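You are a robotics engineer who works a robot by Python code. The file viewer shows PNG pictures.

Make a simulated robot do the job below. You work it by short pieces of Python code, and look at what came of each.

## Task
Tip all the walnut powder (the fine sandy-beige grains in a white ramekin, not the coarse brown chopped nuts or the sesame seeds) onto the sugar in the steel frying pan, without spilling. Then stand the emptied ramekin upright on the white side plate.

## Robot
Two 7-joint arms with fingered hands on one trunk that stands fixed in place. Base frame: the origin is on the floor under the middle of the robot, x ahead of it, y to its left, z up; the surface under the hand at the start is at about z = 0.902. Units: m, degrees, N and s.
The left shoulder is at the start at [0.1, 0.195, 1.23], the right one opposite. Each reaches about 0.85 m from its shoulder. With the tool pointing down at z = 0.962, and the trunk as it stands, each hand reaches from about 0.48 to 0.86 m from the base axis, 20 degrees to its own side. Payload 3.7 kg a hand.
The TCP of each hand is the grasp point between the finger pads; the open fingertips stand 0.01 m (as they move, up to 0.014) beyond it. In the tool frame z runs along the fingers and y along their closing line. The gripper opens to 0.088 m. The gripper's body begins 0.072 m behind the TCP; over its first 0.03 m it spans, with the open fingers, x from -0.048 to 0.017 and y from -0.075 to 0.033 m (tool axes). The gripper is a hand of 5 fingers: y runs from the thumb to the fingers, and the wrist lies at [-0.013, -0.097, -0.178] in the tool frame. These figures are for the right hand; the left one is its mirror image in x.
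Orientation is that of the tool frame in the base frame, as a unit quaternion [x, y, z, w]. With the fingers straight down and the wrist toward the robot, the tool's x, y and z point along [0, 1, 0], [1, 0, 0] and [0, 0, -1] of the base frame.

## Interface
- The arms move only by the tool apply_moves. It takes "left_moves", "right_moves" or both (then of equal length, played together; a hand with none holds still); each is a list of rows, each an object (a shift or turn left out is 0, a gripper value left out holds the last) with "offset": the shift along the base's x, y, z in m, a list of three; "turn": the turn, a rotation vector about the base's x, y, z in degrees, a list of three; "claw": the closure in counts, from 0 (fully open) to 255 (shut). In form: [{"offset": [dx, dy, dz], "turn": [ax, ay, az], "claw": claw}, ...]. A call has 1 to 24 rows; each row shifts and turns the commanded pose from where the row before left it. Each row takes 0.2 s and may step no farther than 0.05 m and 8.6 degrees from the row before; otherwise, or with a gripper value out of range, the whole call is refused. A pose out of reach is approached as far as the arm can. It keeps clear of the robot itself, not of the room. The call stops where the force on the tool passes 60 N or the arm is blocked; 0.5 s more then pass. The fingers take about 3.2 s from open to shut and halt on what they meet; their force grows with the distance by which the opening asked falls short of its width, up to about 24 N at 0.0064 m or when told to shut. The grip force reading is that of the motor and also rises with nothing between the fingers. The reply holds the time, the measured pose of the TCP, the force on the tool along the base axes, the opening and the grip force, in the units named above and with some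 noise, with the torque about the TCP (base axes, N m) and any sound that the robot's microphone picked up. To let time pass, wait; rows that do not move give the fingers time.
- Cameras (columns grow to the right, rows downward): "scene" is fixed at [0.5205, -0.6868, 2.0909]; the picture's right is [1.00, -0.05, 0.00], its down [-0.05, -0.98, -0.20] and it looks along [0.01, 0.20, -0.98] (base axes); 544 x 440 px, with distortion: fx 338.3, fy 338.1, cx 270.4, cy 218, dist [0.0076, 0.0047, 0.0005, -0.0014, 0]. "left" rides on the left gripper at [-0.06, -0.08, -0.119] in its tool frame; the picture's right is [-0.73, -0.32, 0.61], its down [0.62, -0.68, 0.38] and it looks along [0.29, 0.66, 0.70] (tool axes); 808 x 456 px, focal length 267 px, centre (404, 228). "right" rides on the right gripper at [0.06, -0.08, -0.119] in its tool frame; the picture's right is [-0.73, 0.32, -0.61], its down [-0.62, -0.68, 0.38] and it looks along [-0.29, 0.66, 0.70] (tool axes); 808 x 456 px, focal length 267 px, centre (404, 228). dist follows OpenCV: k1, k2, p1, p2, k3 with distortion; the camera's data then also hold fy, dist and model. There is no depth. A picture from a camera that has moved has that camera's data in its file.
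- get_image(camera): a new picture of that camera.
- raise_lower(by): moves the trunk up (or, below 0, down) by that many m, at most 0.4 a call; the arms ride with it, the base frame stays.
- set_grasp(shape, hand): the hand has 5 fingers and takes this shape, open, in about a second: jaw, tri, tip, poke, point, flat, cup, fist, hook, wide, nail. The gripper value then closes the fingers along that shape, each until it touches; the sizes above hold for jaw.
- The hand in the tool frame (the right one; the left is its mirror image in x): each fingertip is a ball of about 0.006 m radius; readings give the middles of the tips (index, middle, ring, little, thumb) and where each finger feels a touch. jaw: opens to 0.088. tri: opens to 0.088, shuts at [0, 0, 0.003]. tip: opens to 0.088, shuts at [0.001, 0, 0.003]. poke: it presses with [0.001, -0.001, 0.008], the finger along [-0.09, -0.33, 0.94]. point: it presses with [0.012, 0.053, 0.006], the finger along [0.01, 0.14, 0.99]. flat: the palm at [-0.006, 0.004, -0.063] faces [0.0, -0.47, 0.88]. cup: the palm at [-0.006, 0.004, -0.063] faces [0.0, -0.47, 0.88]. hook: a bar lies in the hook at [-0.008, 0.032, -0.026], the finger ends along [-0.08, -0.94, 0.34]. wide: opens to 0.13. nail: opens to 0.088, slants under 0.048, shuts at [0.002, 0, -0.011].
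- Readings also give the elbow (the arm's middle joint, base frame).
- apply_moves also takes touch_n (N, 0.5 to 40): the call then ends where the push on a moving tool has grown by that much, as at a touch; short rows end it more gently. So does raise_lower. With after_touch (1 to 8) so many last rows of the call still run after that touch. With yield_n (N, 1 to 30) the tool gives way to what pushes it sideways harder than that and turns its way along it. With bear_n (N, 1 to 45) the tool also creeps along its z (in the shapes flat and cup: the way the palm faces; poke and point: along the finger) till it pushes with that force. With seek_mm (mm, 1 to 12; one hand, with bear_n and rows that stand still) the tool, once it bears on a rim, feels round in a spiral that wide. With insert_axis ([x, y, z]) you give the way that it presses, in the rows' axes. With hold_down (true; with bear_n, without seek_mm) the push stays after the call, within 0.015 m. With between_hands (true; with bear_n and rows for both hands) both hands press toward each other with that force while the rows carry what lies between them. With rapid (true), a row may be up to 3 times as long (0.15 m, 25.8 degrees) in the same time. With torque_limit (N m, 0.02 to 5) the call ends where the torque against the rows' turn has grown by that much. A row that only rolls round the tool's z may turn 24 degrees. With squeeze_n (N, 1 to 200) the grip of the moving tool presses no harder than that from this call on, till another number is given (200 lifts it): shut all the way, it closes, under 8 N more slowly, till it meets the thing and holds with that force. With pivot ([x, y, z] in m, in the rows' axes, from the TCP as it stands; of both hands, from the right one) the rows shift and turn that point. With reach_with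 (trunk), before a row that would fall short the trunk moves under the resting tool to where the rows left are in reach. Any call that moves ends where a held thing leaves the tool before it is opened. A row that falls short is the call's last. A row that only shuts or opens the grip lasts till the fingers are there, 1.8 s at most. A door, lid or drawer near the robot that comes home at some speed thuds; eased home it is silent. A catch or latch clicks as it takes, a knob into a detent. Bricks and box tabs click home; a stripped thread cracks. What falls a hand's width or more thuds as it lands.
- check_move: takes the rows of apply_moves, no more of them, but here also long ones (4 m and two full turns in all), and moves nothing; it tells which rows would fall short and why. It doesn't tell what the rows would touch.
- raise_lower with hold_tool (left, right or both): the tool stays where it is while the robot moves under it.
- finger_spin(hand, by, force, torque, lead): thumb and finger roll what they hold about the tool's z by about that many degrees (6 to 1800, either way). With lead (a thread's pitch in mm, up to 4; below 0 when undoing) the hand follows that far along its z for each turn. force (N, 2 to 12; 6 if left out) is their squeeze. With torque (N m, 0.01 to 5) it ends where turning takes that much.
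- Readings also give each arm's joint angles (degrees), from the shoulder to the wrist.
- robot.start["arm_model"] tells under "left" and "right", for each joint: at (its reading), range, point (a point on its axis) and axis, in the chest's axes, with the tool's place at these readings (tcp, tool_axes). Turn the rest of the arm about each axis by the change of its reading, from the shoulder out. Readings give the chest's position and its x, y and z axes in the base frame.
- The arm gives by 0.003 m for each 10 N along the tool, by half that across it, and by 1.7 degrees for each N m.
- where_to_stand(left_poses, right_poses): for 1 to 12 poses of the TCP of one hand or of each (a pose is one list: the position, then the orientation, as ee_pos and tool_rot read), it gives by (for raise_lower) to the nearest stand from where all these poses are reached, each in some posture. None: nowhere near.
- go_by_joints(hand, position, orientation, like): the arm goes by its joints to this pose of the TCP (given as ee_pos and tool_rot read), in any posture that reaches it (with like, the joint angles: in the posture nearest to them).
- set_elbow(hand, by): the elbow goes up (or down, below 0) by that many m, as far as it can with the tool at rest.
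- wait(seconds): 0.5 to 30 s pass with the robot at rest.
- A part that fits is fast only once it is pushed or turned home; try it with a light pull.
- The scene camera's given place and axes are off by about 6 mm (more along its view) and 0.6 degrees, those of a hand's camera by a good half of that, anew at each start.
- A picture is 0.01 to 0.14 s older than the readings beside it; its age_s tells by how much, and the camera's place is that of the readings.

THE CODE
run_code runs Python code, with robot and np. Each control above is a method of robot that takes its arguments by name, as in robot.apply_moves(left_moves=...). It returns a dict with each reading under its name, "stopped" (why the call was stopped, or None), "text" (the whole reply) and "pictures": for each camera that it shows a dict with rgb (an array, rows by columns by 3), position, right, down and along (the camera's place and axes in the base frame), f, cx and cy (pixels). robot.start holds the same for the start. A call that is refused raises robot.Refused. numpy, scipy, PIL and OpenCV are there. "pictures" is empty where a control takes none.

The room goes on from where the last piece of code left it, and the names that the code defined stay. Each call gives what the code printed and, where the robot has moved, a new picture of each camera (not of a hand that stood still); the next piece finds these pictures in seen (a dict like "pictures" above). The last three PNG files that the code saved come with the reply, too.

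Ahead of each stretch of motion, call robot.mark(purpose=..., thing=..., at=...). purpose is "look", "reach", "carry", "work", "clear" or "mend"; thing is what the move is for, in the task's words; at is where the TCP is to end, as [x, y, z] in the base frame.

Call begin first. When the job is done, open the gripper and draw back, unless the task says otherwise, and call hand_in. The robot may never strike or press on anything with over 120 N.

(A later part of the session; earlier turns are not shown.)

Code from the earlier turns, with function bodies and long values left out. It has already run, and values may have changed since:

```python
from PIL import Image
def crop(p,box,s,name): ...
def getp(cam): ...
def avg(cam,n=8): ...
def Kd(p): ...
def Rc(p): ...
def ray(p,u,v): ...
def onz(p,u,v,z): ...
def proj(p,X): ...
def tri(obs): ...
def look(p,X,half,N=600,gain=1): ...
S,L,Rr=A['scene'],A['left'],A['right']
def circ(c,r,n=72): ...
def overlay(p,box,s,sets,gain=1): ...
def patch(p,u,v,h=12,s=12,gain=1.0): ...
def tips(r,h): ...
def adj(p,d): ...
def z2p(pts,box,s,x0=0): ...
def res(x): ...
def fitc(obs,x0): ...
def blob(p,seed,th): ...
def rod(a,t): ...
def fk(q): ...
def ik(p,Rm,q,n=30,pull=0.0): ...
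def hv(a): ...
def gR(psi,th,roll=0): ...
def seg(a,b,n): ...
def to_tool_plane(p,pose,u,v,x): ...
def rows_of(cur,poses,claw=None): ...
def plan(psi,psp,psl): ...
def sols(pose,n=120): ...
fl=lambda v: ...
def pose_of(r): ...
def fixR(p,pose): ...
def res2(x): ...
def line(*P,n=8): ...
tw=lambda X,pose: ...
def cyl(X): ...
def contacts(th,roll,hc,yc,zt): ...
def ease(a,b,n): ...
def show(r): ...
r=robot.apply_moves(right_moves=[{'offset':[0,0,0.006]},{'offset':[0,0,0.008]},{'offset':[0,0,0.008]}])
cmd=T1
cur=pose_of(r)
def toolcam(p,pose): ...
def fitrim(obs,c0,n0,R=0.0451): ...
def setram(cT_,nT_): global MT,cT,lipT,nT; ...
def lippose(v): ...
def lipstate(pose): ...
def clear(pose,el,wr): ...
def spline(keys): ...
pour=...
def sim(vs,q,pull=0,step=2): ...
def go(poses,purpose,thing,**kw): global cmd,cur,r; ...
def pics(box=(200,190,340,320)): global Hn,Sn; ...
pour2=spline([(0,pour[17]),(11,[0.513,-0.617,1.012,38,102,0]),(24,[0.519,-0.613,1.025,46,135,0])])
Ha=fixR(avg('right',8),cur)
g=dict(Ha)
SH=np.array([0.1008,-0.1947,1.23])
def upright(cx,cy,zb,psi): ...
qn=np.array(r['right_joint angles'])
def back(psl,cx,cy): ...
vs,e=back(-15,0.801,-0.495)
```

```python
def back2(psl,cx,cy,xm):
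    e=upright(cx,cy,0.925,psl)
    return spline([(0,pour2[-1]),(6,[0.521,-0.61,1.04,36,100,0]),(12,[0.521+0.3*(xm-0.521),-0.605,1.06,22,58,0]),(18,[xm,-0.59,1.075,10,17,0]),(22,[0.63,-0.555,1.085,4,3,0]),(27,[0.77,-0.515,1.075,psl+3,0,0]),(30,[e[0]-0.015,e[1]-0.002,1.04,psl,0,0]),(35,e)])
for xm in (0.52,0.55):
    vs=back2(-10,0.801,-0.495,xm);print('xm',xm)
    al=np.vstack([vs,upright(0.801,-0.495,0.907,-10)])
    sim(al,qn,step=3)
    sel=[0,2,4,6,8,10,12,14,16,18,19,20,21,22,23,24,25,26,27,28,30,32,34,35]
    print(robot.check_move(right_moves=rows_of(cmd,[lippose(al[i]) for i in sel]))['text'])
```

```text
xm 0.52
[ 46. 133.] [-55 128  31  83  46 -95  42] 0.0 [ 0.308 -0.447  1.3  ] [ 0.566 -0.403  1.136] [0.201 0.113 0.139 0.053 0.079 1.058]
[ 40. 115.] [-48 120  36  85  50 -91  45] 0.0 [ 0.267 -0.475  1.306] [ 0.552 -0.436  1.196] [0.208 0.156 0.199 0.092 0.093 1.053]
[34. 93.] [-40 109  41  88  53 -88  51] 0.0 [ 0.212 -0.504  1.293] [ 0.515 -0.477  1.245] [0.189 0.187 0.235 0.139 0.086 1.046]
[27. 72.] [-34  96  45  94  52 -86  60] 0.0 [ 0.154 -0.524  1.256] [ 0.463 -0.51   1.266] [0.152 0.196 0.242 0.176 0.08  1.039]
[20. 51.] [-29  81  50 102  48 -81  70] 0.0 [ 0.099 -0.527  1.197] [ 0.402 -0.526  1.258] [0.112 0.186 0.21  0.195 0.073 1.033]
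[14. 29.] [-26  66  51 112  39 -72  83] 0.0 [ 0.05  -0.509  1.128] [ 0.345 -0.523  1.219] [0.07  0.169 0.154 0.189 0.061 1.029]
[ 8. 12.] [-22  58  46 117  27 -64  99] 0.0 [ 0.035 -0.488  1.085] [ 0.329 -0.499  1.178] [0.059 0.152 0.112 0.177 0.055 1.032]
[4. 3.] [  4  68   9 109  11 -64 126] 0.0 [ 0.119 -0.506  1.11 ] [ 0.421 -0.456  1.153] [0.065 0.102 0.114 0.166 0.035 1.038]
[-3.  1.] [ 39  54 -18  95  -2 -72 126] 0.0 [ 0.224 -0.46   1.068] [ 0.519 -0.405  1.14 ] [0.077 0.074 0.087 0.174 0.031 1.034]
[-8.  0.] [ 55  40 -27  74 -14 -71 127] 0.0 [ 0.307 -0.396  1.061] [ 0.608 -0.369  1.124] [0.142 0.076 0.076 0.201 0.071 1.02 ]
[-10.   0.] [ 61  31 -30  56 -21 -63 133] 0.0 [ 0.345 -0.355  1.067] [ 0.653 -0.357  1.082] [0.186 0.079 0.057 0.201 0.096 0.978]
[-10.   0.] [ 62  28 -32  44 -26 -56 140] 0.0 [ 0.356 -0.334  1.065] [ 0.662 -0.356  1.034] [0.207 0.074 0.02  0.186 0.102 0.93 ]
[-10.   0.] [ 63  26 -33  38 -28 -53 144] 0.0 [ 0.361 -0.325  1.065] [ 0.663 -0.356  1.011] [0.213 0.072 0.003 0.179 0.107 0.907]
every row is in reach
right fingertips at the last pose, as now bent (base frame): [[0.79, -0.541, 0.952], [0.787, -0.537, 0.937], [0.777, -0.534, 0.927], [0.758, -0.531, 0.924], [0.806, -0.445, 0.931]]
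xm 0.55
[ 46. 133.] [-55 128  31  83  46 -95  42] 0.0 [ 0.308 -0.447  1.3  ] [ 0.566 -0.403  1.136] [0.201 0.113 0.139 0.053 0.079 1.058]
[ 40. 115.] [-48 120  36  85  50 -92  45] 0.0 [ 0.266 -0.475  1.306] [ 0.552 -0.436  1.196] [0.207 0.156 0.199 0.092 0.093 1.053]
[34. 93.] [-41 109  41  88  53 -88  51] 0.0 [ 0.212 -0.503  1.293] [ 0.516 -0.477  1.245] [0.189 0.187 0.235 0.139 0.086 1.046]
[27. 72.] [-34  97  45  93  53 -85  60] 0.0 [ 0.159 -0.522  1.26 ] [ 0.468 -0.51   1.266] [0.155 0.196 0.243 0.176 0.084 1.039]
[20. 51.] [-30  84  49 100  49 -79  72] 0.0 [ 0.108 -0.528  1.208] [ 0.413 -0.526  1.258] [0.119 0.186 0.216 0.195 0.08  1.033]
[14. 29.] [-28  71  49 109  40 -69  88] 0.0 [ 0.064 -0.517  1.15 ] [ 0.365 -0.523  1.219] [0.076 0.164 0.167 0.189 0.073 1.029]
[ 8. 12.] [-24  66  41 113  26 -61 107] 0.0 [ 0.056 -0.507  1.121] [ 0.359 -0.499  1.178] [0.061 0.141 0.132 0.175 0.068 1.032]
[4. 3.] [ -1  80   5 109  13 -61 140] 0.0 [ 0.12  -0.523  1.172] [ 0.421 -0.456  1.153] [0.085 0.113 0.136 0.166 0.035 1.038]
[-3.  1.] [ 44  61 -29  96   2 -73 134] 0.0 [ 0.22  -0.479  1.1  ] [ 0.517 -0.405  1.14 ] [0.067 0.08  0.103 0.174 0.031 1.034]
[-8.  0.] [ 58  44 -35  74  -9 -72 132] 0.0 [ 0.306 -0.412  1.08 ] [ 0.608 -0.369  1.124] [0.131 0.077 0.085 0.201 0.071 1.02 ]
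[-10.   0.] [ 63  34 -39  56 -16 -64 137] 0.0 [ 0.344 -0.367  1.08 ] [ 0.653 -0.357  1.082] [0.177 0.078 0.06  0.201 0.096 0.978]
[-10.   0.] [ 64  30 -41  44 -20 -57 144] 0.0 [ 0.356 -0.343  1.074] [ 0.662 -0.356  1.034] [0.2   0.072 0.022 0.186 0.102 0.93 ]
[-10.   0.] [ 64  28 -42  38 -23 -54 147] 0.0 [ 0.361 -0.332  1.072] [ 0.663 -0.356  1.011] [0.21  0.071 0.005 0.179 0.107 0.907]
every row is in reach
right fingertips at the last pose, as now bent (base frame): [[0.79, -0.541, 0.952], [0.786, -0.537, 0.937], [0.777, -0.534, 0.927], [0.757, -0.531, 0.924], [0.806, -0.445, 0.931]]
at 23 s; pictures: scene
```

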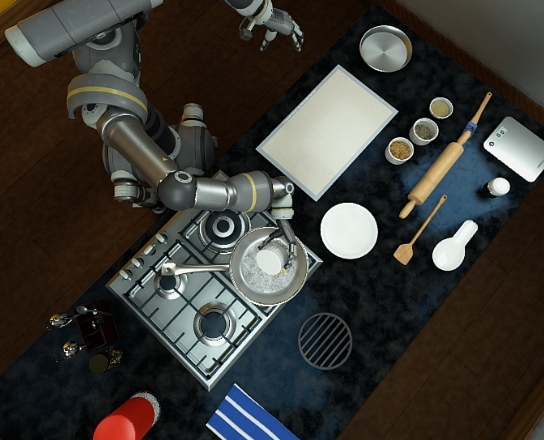

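```python
PSL=-10;CX,CY=0.802,-0.496
e=upright(CX,CY,0.925,PSL)
b1=spline([(0,pour2[-1]),(2,[0.519,-0.613,1.029,44,126,0]),(10,[0.521,-0.607,1.052,27,70,0]),(18,[0.523,-0.592,1.075,11,15,0]),(20,[0.528,-0.586,1.08,9,7,0])])
b2=spline([(0,b1[-1]),(5,[0.65,-0.55,1.088,3,1,0]),(9,[0.785,-0.513,1.07,PSL+3,0,0]),(12,[e[0]-0.012,e[1]-0.001,1.03,PSL,0,0]),(17,e)])
sim(np.vstack([b1,b2]),qn,step=5)
go([lippose(v) for v in b1],"work","emptied ramekin, turned upright over the pan")
print('lip',lipstate(cur))
assert r['stopped'] is None and r['right_joint angles'][1]<75 and r['right_opening']>0.079 and 'leant' not in r['text']
go([lippose(v) for v in b2],"carry","emptied ramekin to the white side plate");pics((220,170,390,315))
```

```text
[ 45. 132.] [-54 127  31  84  46 -95  42] 0.0 [ 0.305 -0.45   1.302] [ 0.565 -0.406  1.141] [0.201 0.117 0.144 0.056 0.082 1.058]
[ 36. 100.] [-42 112  39  87  52 -89  49] 0.0 [ 0.226 -0.497  1.299] [ 0.526 -0.466  1.233] [0.197 0.179 0.228 0.125 0.087 1.048]
[25. 63.] [-31  89  47  97  51 -83  63] 0.0 [ 0.128 -0.528  1.23 ] [ 0.435 -0.521  1.264] [0.132 0.191 0.23  0.184 0.075 1.033]
[14. 26.] [-26  65  51 112  39 -69  83] 0.0 [ 0.046 -0.506  1.121] [ 0.341 -0.526  1.212] [0.065 0.165 0.147 0.186 0.06  1.027]
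[9. 6.] [-19  54  44 117  23 -59 100] 0.0 [ 0.033 -0.475  1.062] [ 0.324 -0.501  1.161] [0.052 0.142 0.091 0.169 0.055 1.034]
[1. 1.] [ 27  58  -6 102   2 -68 122] 0.0 [ 0.182 -0.475  1.067] [ 0.477 -0.43   1.146] [0.065 0.078 0.089 0.168 0.036 1.039]
[-10.   0.] [ 58  32 -25  62 -21 -66 128] 0.0 [ 0.335 -0.362  1.06 ] [ 0.641 -0.361  1.102] [0.178 0.08  0.064 0.204 0.088 0.997]
[-10.   0.] [ 62  26 -28  43 -29 -55 139] 0.0 [ 0.357 -0.328  1.063] [ 0.663 -0.357  1.033] [0.211 0.074 0.019 0.185 0.103 0.929]
[-10.   0.] [ 62  26 -29  42 -29 -54 140] 0.0 [ 0.359 -0.327  1.063] [ 0.664 -0.357  1.029] [0.212 0.074 0.016 0.184 0.104 0.925]
max step 0.006645215045878035 7.94291345158203
every row is in reach
stopped: None
time_s: 27.8
right_ee_pos: [0.4777, -0.59, 1.0733]
right_tool_rot: [0.897, 0.108, 0.427, 0.03]
right_ft_force: [-0.3, -0.1, -3.0]
right_wrist_torque: [-0.01, 0.01, 0.0]
right_opening: 0.0838
right_finger_force: 14.8
right_shape: wide
right_fingertips: [[0.0054, 0.0522, -0.0004], [-0.0105, 0.0472, 0.0042], [-0.0244, 0.0436, 0.0006], [-0.0357, 0.0441, -0.0142], [-0.0019, -0.0472, 0.0009]]
right_touch: [[0.0042, 0.0483, 0.0005], [-0.0094, 0.0436, 0.0039], [-0.0228, 0.0418, 0.0015], -, [0.0006, -0.0418, -0.001]]
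right_joint angles: [-21.3, 53.5, 45.9, 117.5, 25.0, -58.3, 98.6]
right_elbow: [0.026, -0.4753, 1.0652]
right joints allow a turn about the tool's z of: [110.0, -360.0]
trunk travel left (down, up): [-0.249, 0.166]
chest position: [0.0793, 0.0005, 1.2329]
lip [ 0.529 -0.586  1.081  9.134  6.881  0.084]
max step 0.040647215859414 2.91476242904583
every row is in reach
stopped: None
time_s: 31.7
right_ee_pos: [0.7965, -0.4927, 0.9585]
right_tool_rot: [0.875, -0.042, 0.47, 0.107]
right_ft_force: [-0.5, -0.6, -2.4]
right_wrist_torque: [0.01, -0.01, 0.0]
right_opening: 0.0843
right_finger_force: 15.1
right_shape: wide
right_fingertips: [[0.0054, 0.0522, -0.0004], [-0.0105, 0.0472, 0.0042], [-0.0244, 0.0436, 0.0006], [-0.0357, 0.0441, -0.0142], [0.0, -0.0473, 0.0015]]
right_touch: [[0.005, 0.0483, 0.0002], [-0.0092, 0.0439, 0.0036], [-0.0232, 0.0417, 0.0018], -, [-0.0008, -0.0417, -0.0018]]
right_joint angles: [61.0, 25.2, -25.5, 42.6, -30.9, -53.9, 138.3]
right_elbow: [0.357, -0.326, 1.0602]
right joints allow a turn about the tool's z of: [50.0, -100.0]
trunk travel left (down, up): [-0.249, 0.166]
chest position: [0.0798, 0.0006, 1.2325]
lip [ 0.845 -0.505  0.972 -9.764 -0.092  0.004]
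at 32 s; pictures: scene, right, a.png, b.png
```

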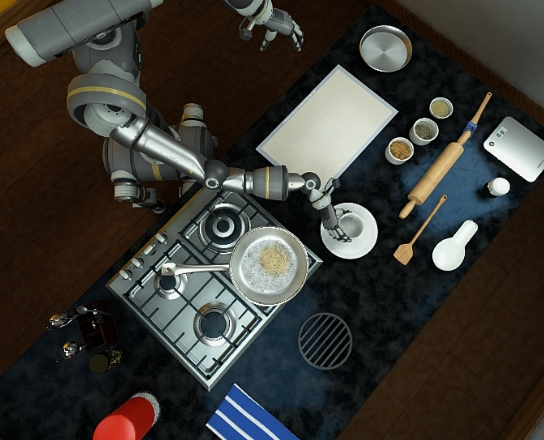

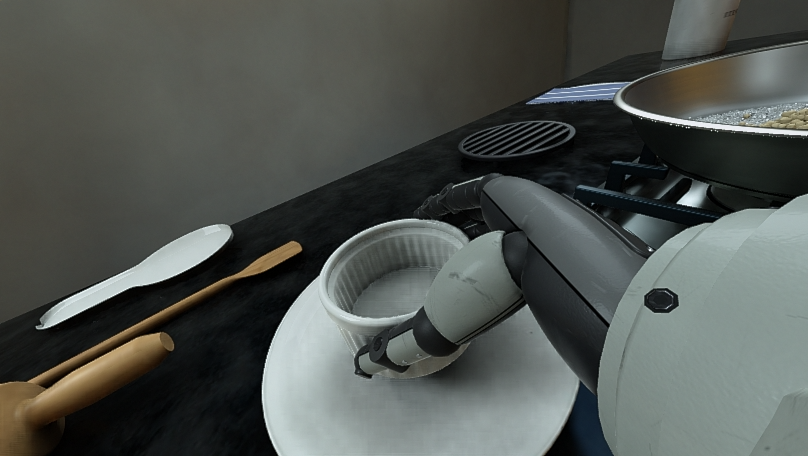

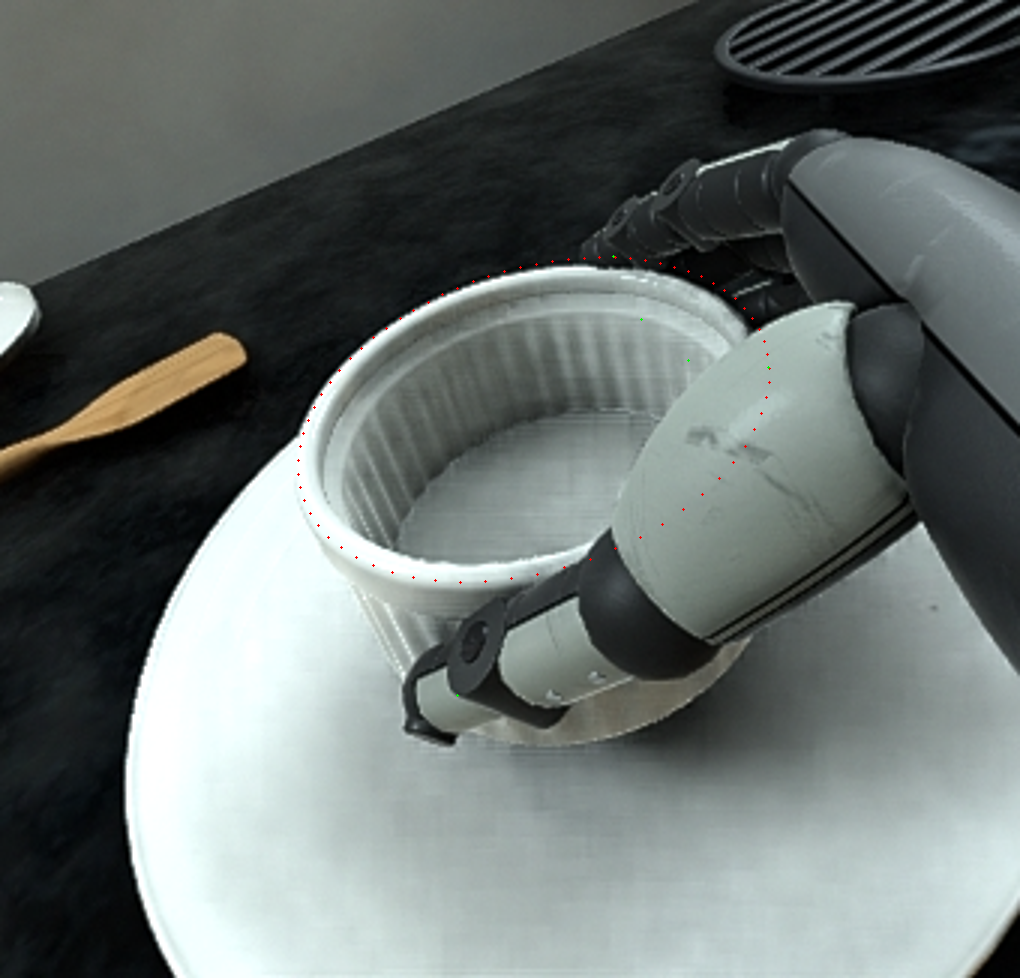

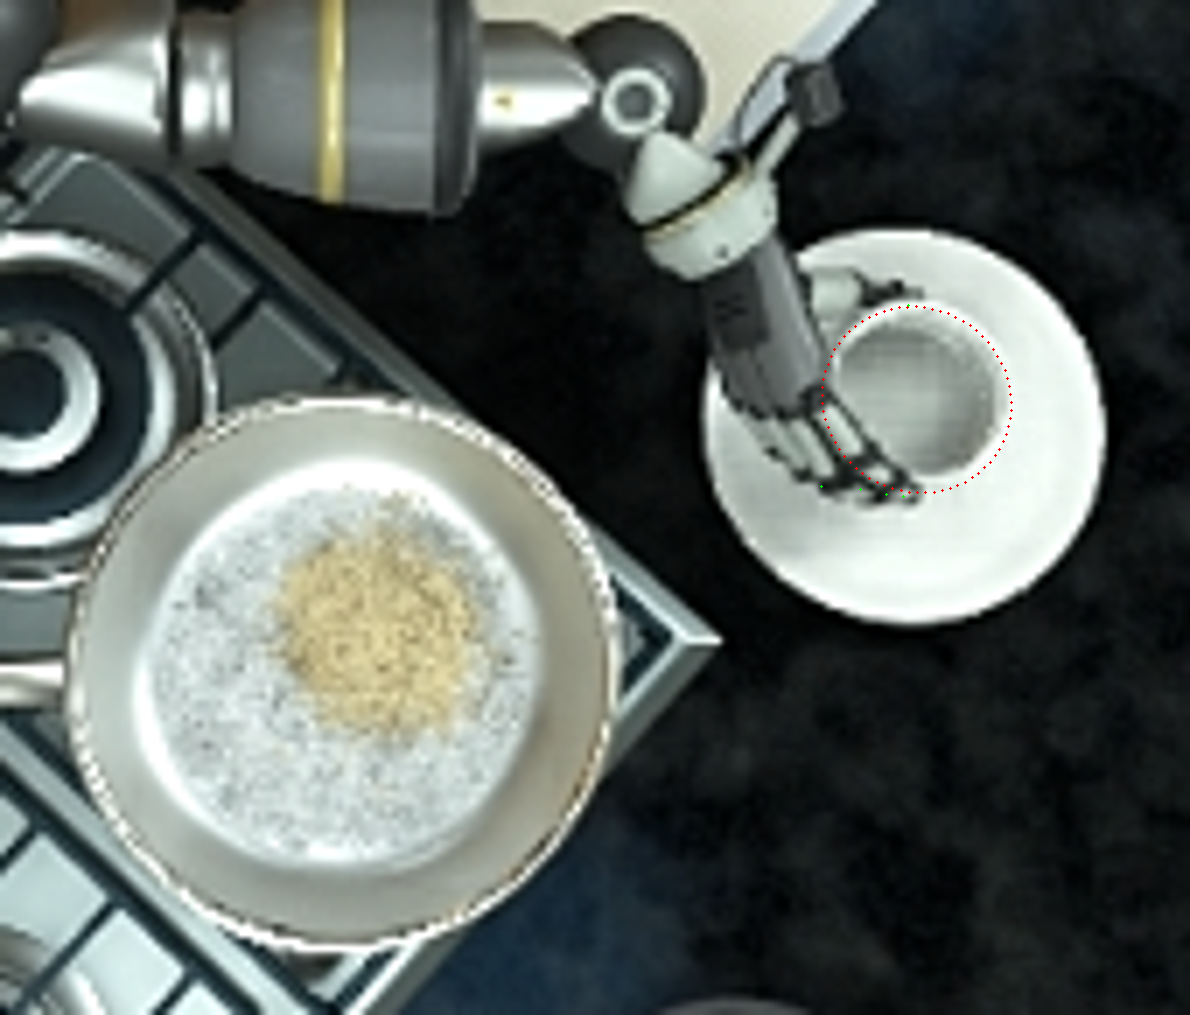

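```python
robot.mark(purpose="carry",thing="emptied ramekin onto the white side plate",at=fl(cmd[0]+[0,0,-0.017]))
r=robot.apply_moves(right_moves=[{'offset':[0,0,-0.004]}]*2+[{'offset':[0,0,-0.002]}]*8,touch_n=3);show(r);cur=pose_of(r);pics((290,170,400,275))
```

```text
stopped: stopped in row 10 (right hand): the force on the tool changed by as much as was asked; the commanded pose now lies on the row's line, as far along as the tool got
time_s: 34.1
right_ee_pos: [0.7977, -0.4913, 0.9398]
right_tool_rot: [0.876, -0.041, 0.468, 0.109]
right_ft_force: [0.5, 0.6, -1.0]
right_wrist_torque: [-0.03, 0.01, 0.02]
right_opening: 0.0845
right_finger_force: 14.7
right_shape: wide
right_fingertips: [[0.0049, 0.0531, -0.0002], [-0.0094, 0.0478, 0.0045], [-0.0229, 0.0451, 0.0005], [-0.0357, 0.0441, -0.0142], [-0.0003, -0.0451, 0.0013]]
right_touch: [[0.0054, 0.0497, -0.0014], [-0.0092, 0.0442, 0.0035], [-0.0225, 0.0421, 0.0011], -, [0.0008, -0.0411, -0.0023]]
right_joint angles: [61.6, 23.9, -26.1, 37.8, -33.5, -51.4, 141.7]
right_elbow: [0.362, -0.317, 1.0586]
right joints allow a turn about the tool's z of: [40.0, -90.0]
trunk travel left (down, up): [-0.249, 0.167]
chest position: [0.0796, 0.0007, 1.2325]
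stopped in row 10 (right hand): the force on the tool changed by as much as was asked; the commanded pose now lies on the row's line, as far along as the tool got
lip [ 0.846 -0.503  0.953 -9.791  0.141 -0.272]
at 34 s; pictures: scene, right, a.png, b.png
```

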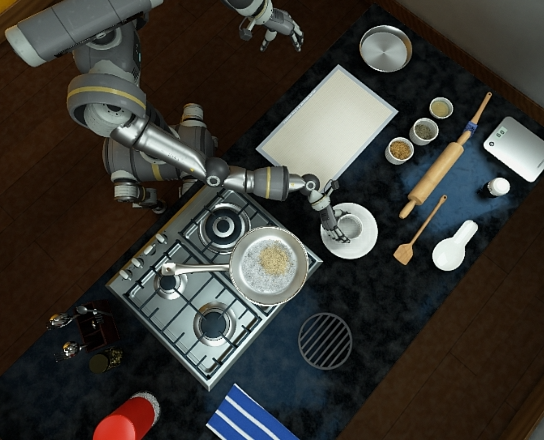

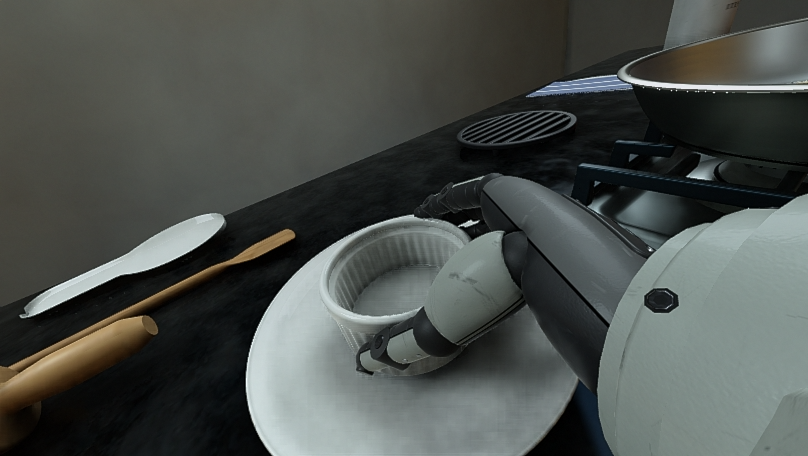

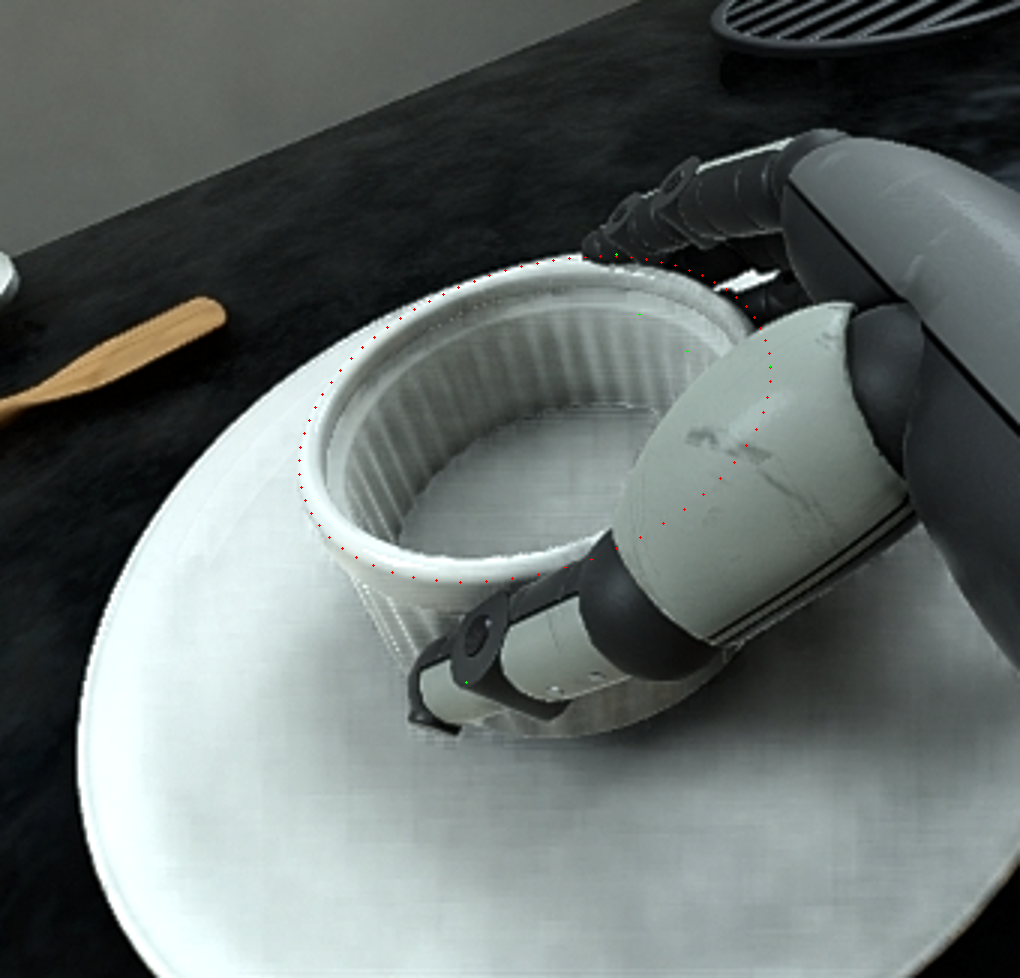

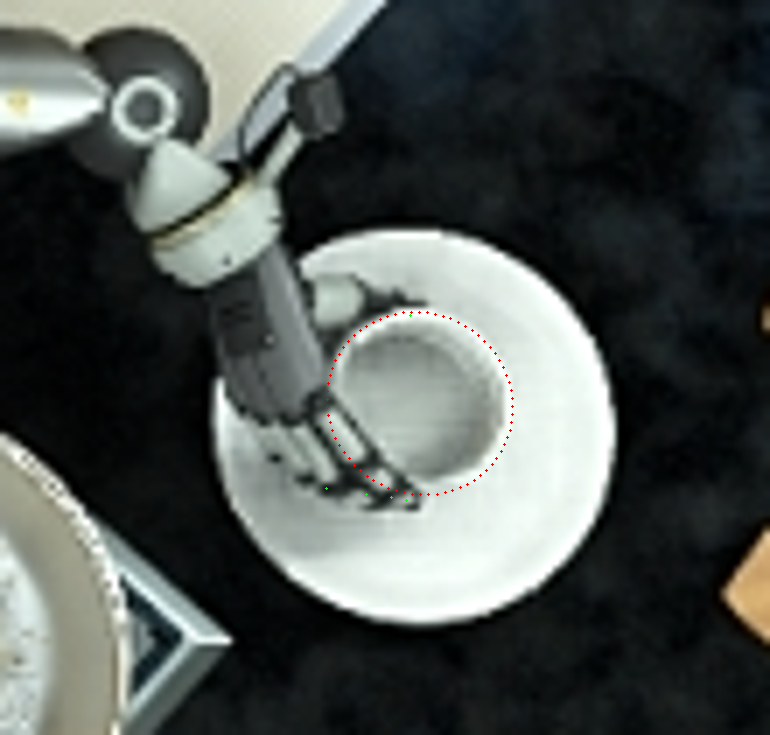

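```python
cmd=cur
END=(cur[0]-0.11*cur[1][:,2]+[0,0,0.085],cur[1])
path=ease(cur,END,9)
q=np.array(r['right_joint angles'])
for p_ in path:
    q,er=ik(*p_,q);f=fk(q)
print(END[0],f[2][3],clear(END,f[2][3],f[2][5]))
robot.mark(purpose="clear",thing="emptied ramekin on the white side plate",at=fl(END[0]))
r=robot.apply_moves(right_moves=[{'claw':0}]+rows_of(cur,path));show(r);cur=pose_of(r);cmd=END
Sf=avg('scene',8)
crop(Sf,(100,160,400,330),4,'a.png')
d=np.abs(Sf['rgb']*S['rgb'].mean()/Sf['rgb'].mean()-S['rgb']);crop({'rgb':np.clip(d*4,0,255)},(0,0,544,440),2,'b.png')
crop(getp('left'),(560,0,808,230),4,'c.png')
```

```text
[ 0.708 -0.466  1.084] [ 0.294 -0.385  1.035] [0.15  0.102 0.071 0.231 0.077 1.05 ]
stopped: None
time_s: 38.0
right_ee_pos: [0.7054, -0.4662, 1.084]
right_tool_rot: [0.875, -0.041, 0.47, 0.108]
right_ft_force: [-0.5, -0.2, -0.7]
right_wrist_torque: [0.01, 0.02, 0.0]
right_opening: 0.1296
right_finger_force: 0.0
right_shape: wide
right_fingertips: [[0.0055, 0.0699, -0.0122], [-0.0091, 0.0709, -0.0115], [-0.024, 0.0712, -0.0146], [-0.0381, 0.0653, -0.0312], [-0.0004, -0.0709, -0.014]]
right_joint angles: [48.2, 36.6, -17.2, 89.7, -18.2, -82.2, 119.6]
right_elbow: [0.2935, -0.3838, 1.0326]
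right joints allow a turn about the tool's z of: [210.0, -360.0]
trunk travel left (down, up): [-0.249, 0.167]
chest position: [0.0795, 0.0006, 1.2325]
at 38 s; pictures: scene, right, a.png, b.png, c.png
```

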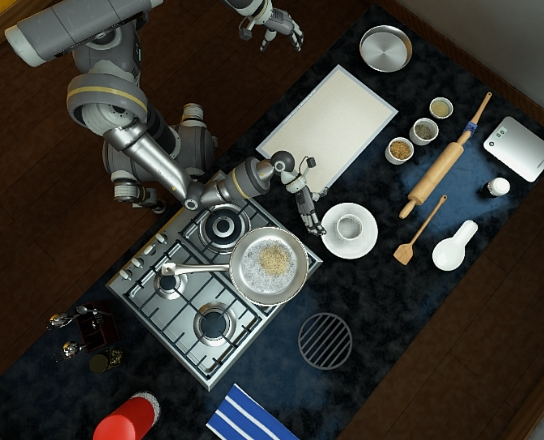

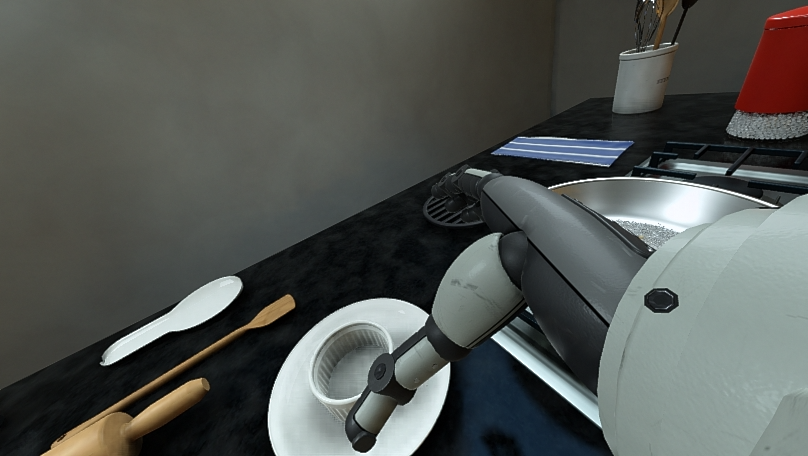

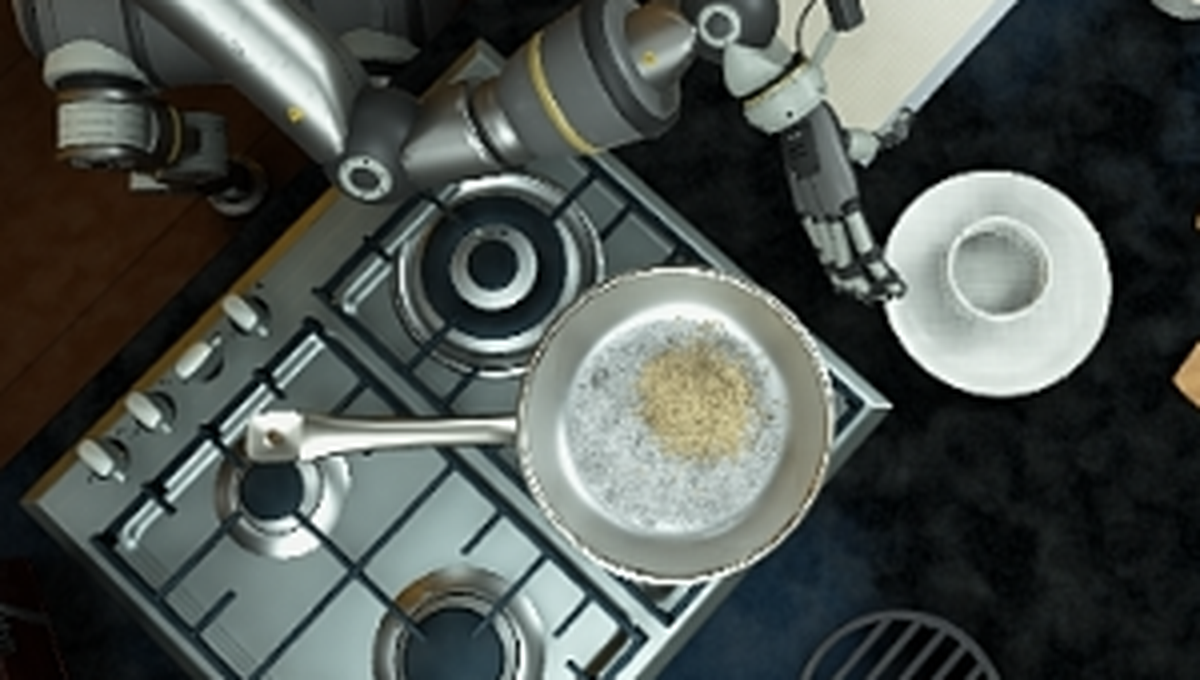

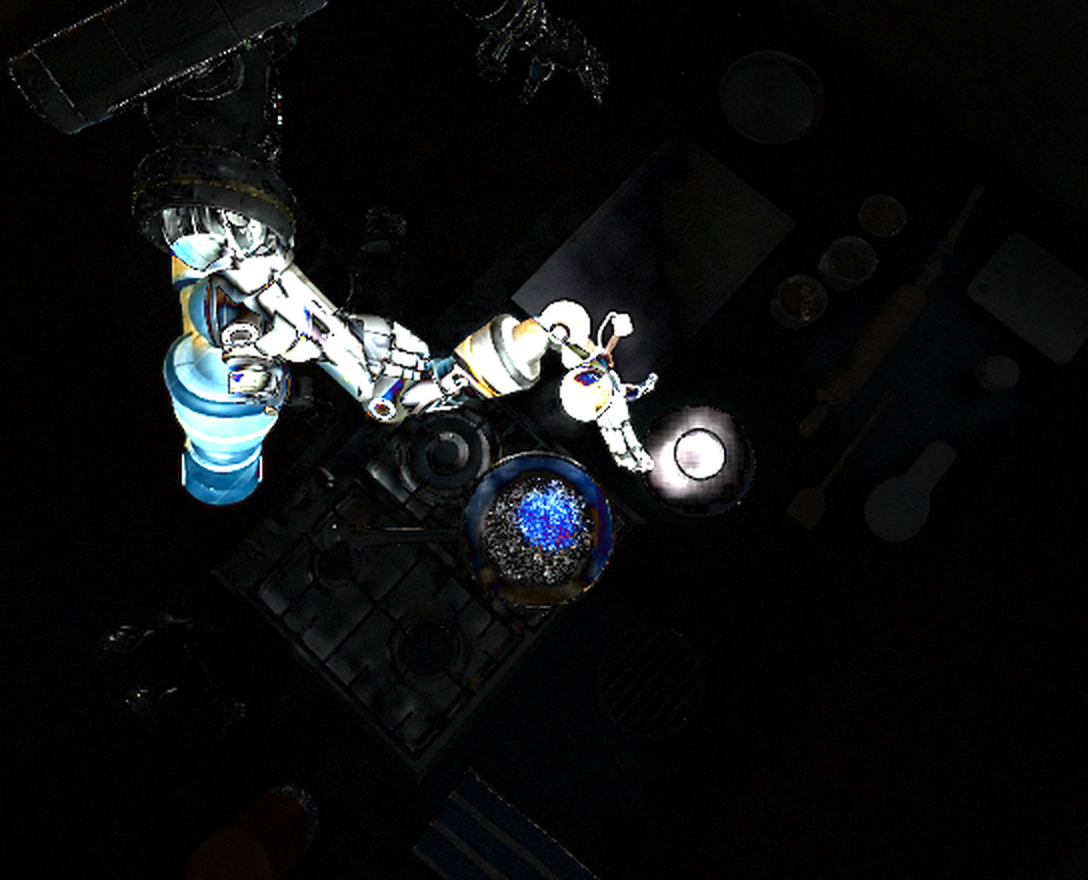

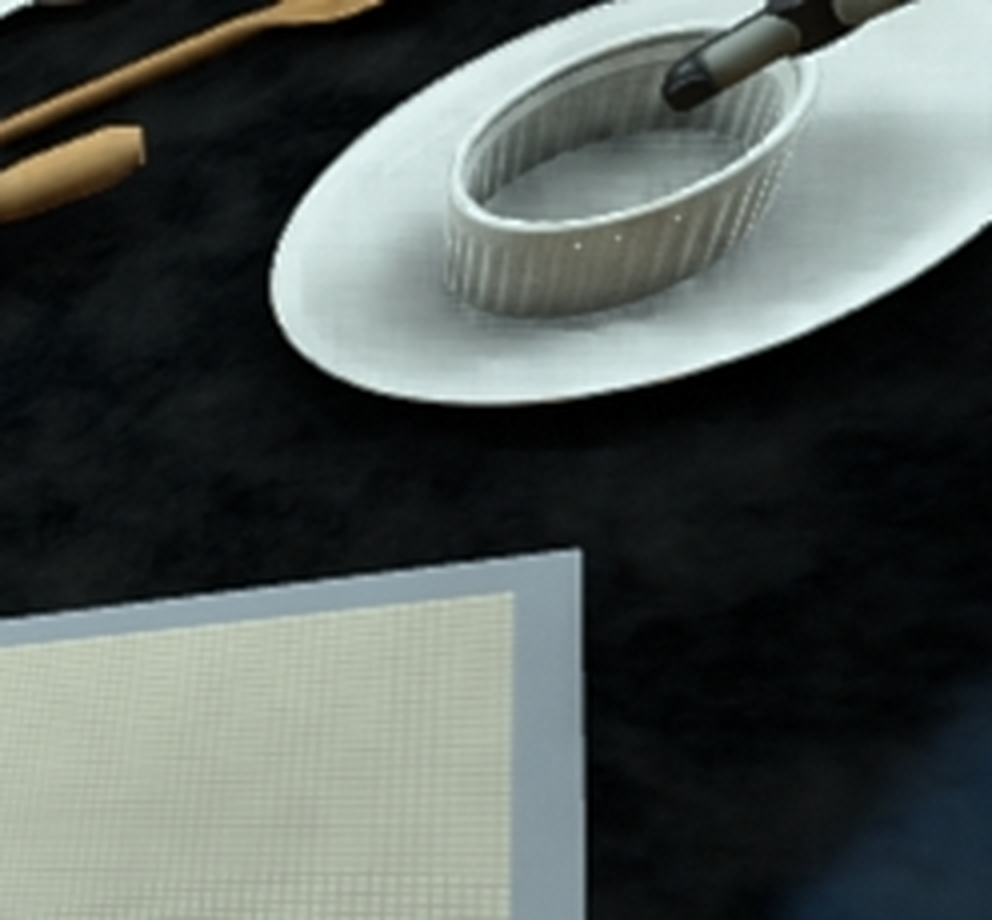

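Request:
hand_in()

```text
Handed in.
```

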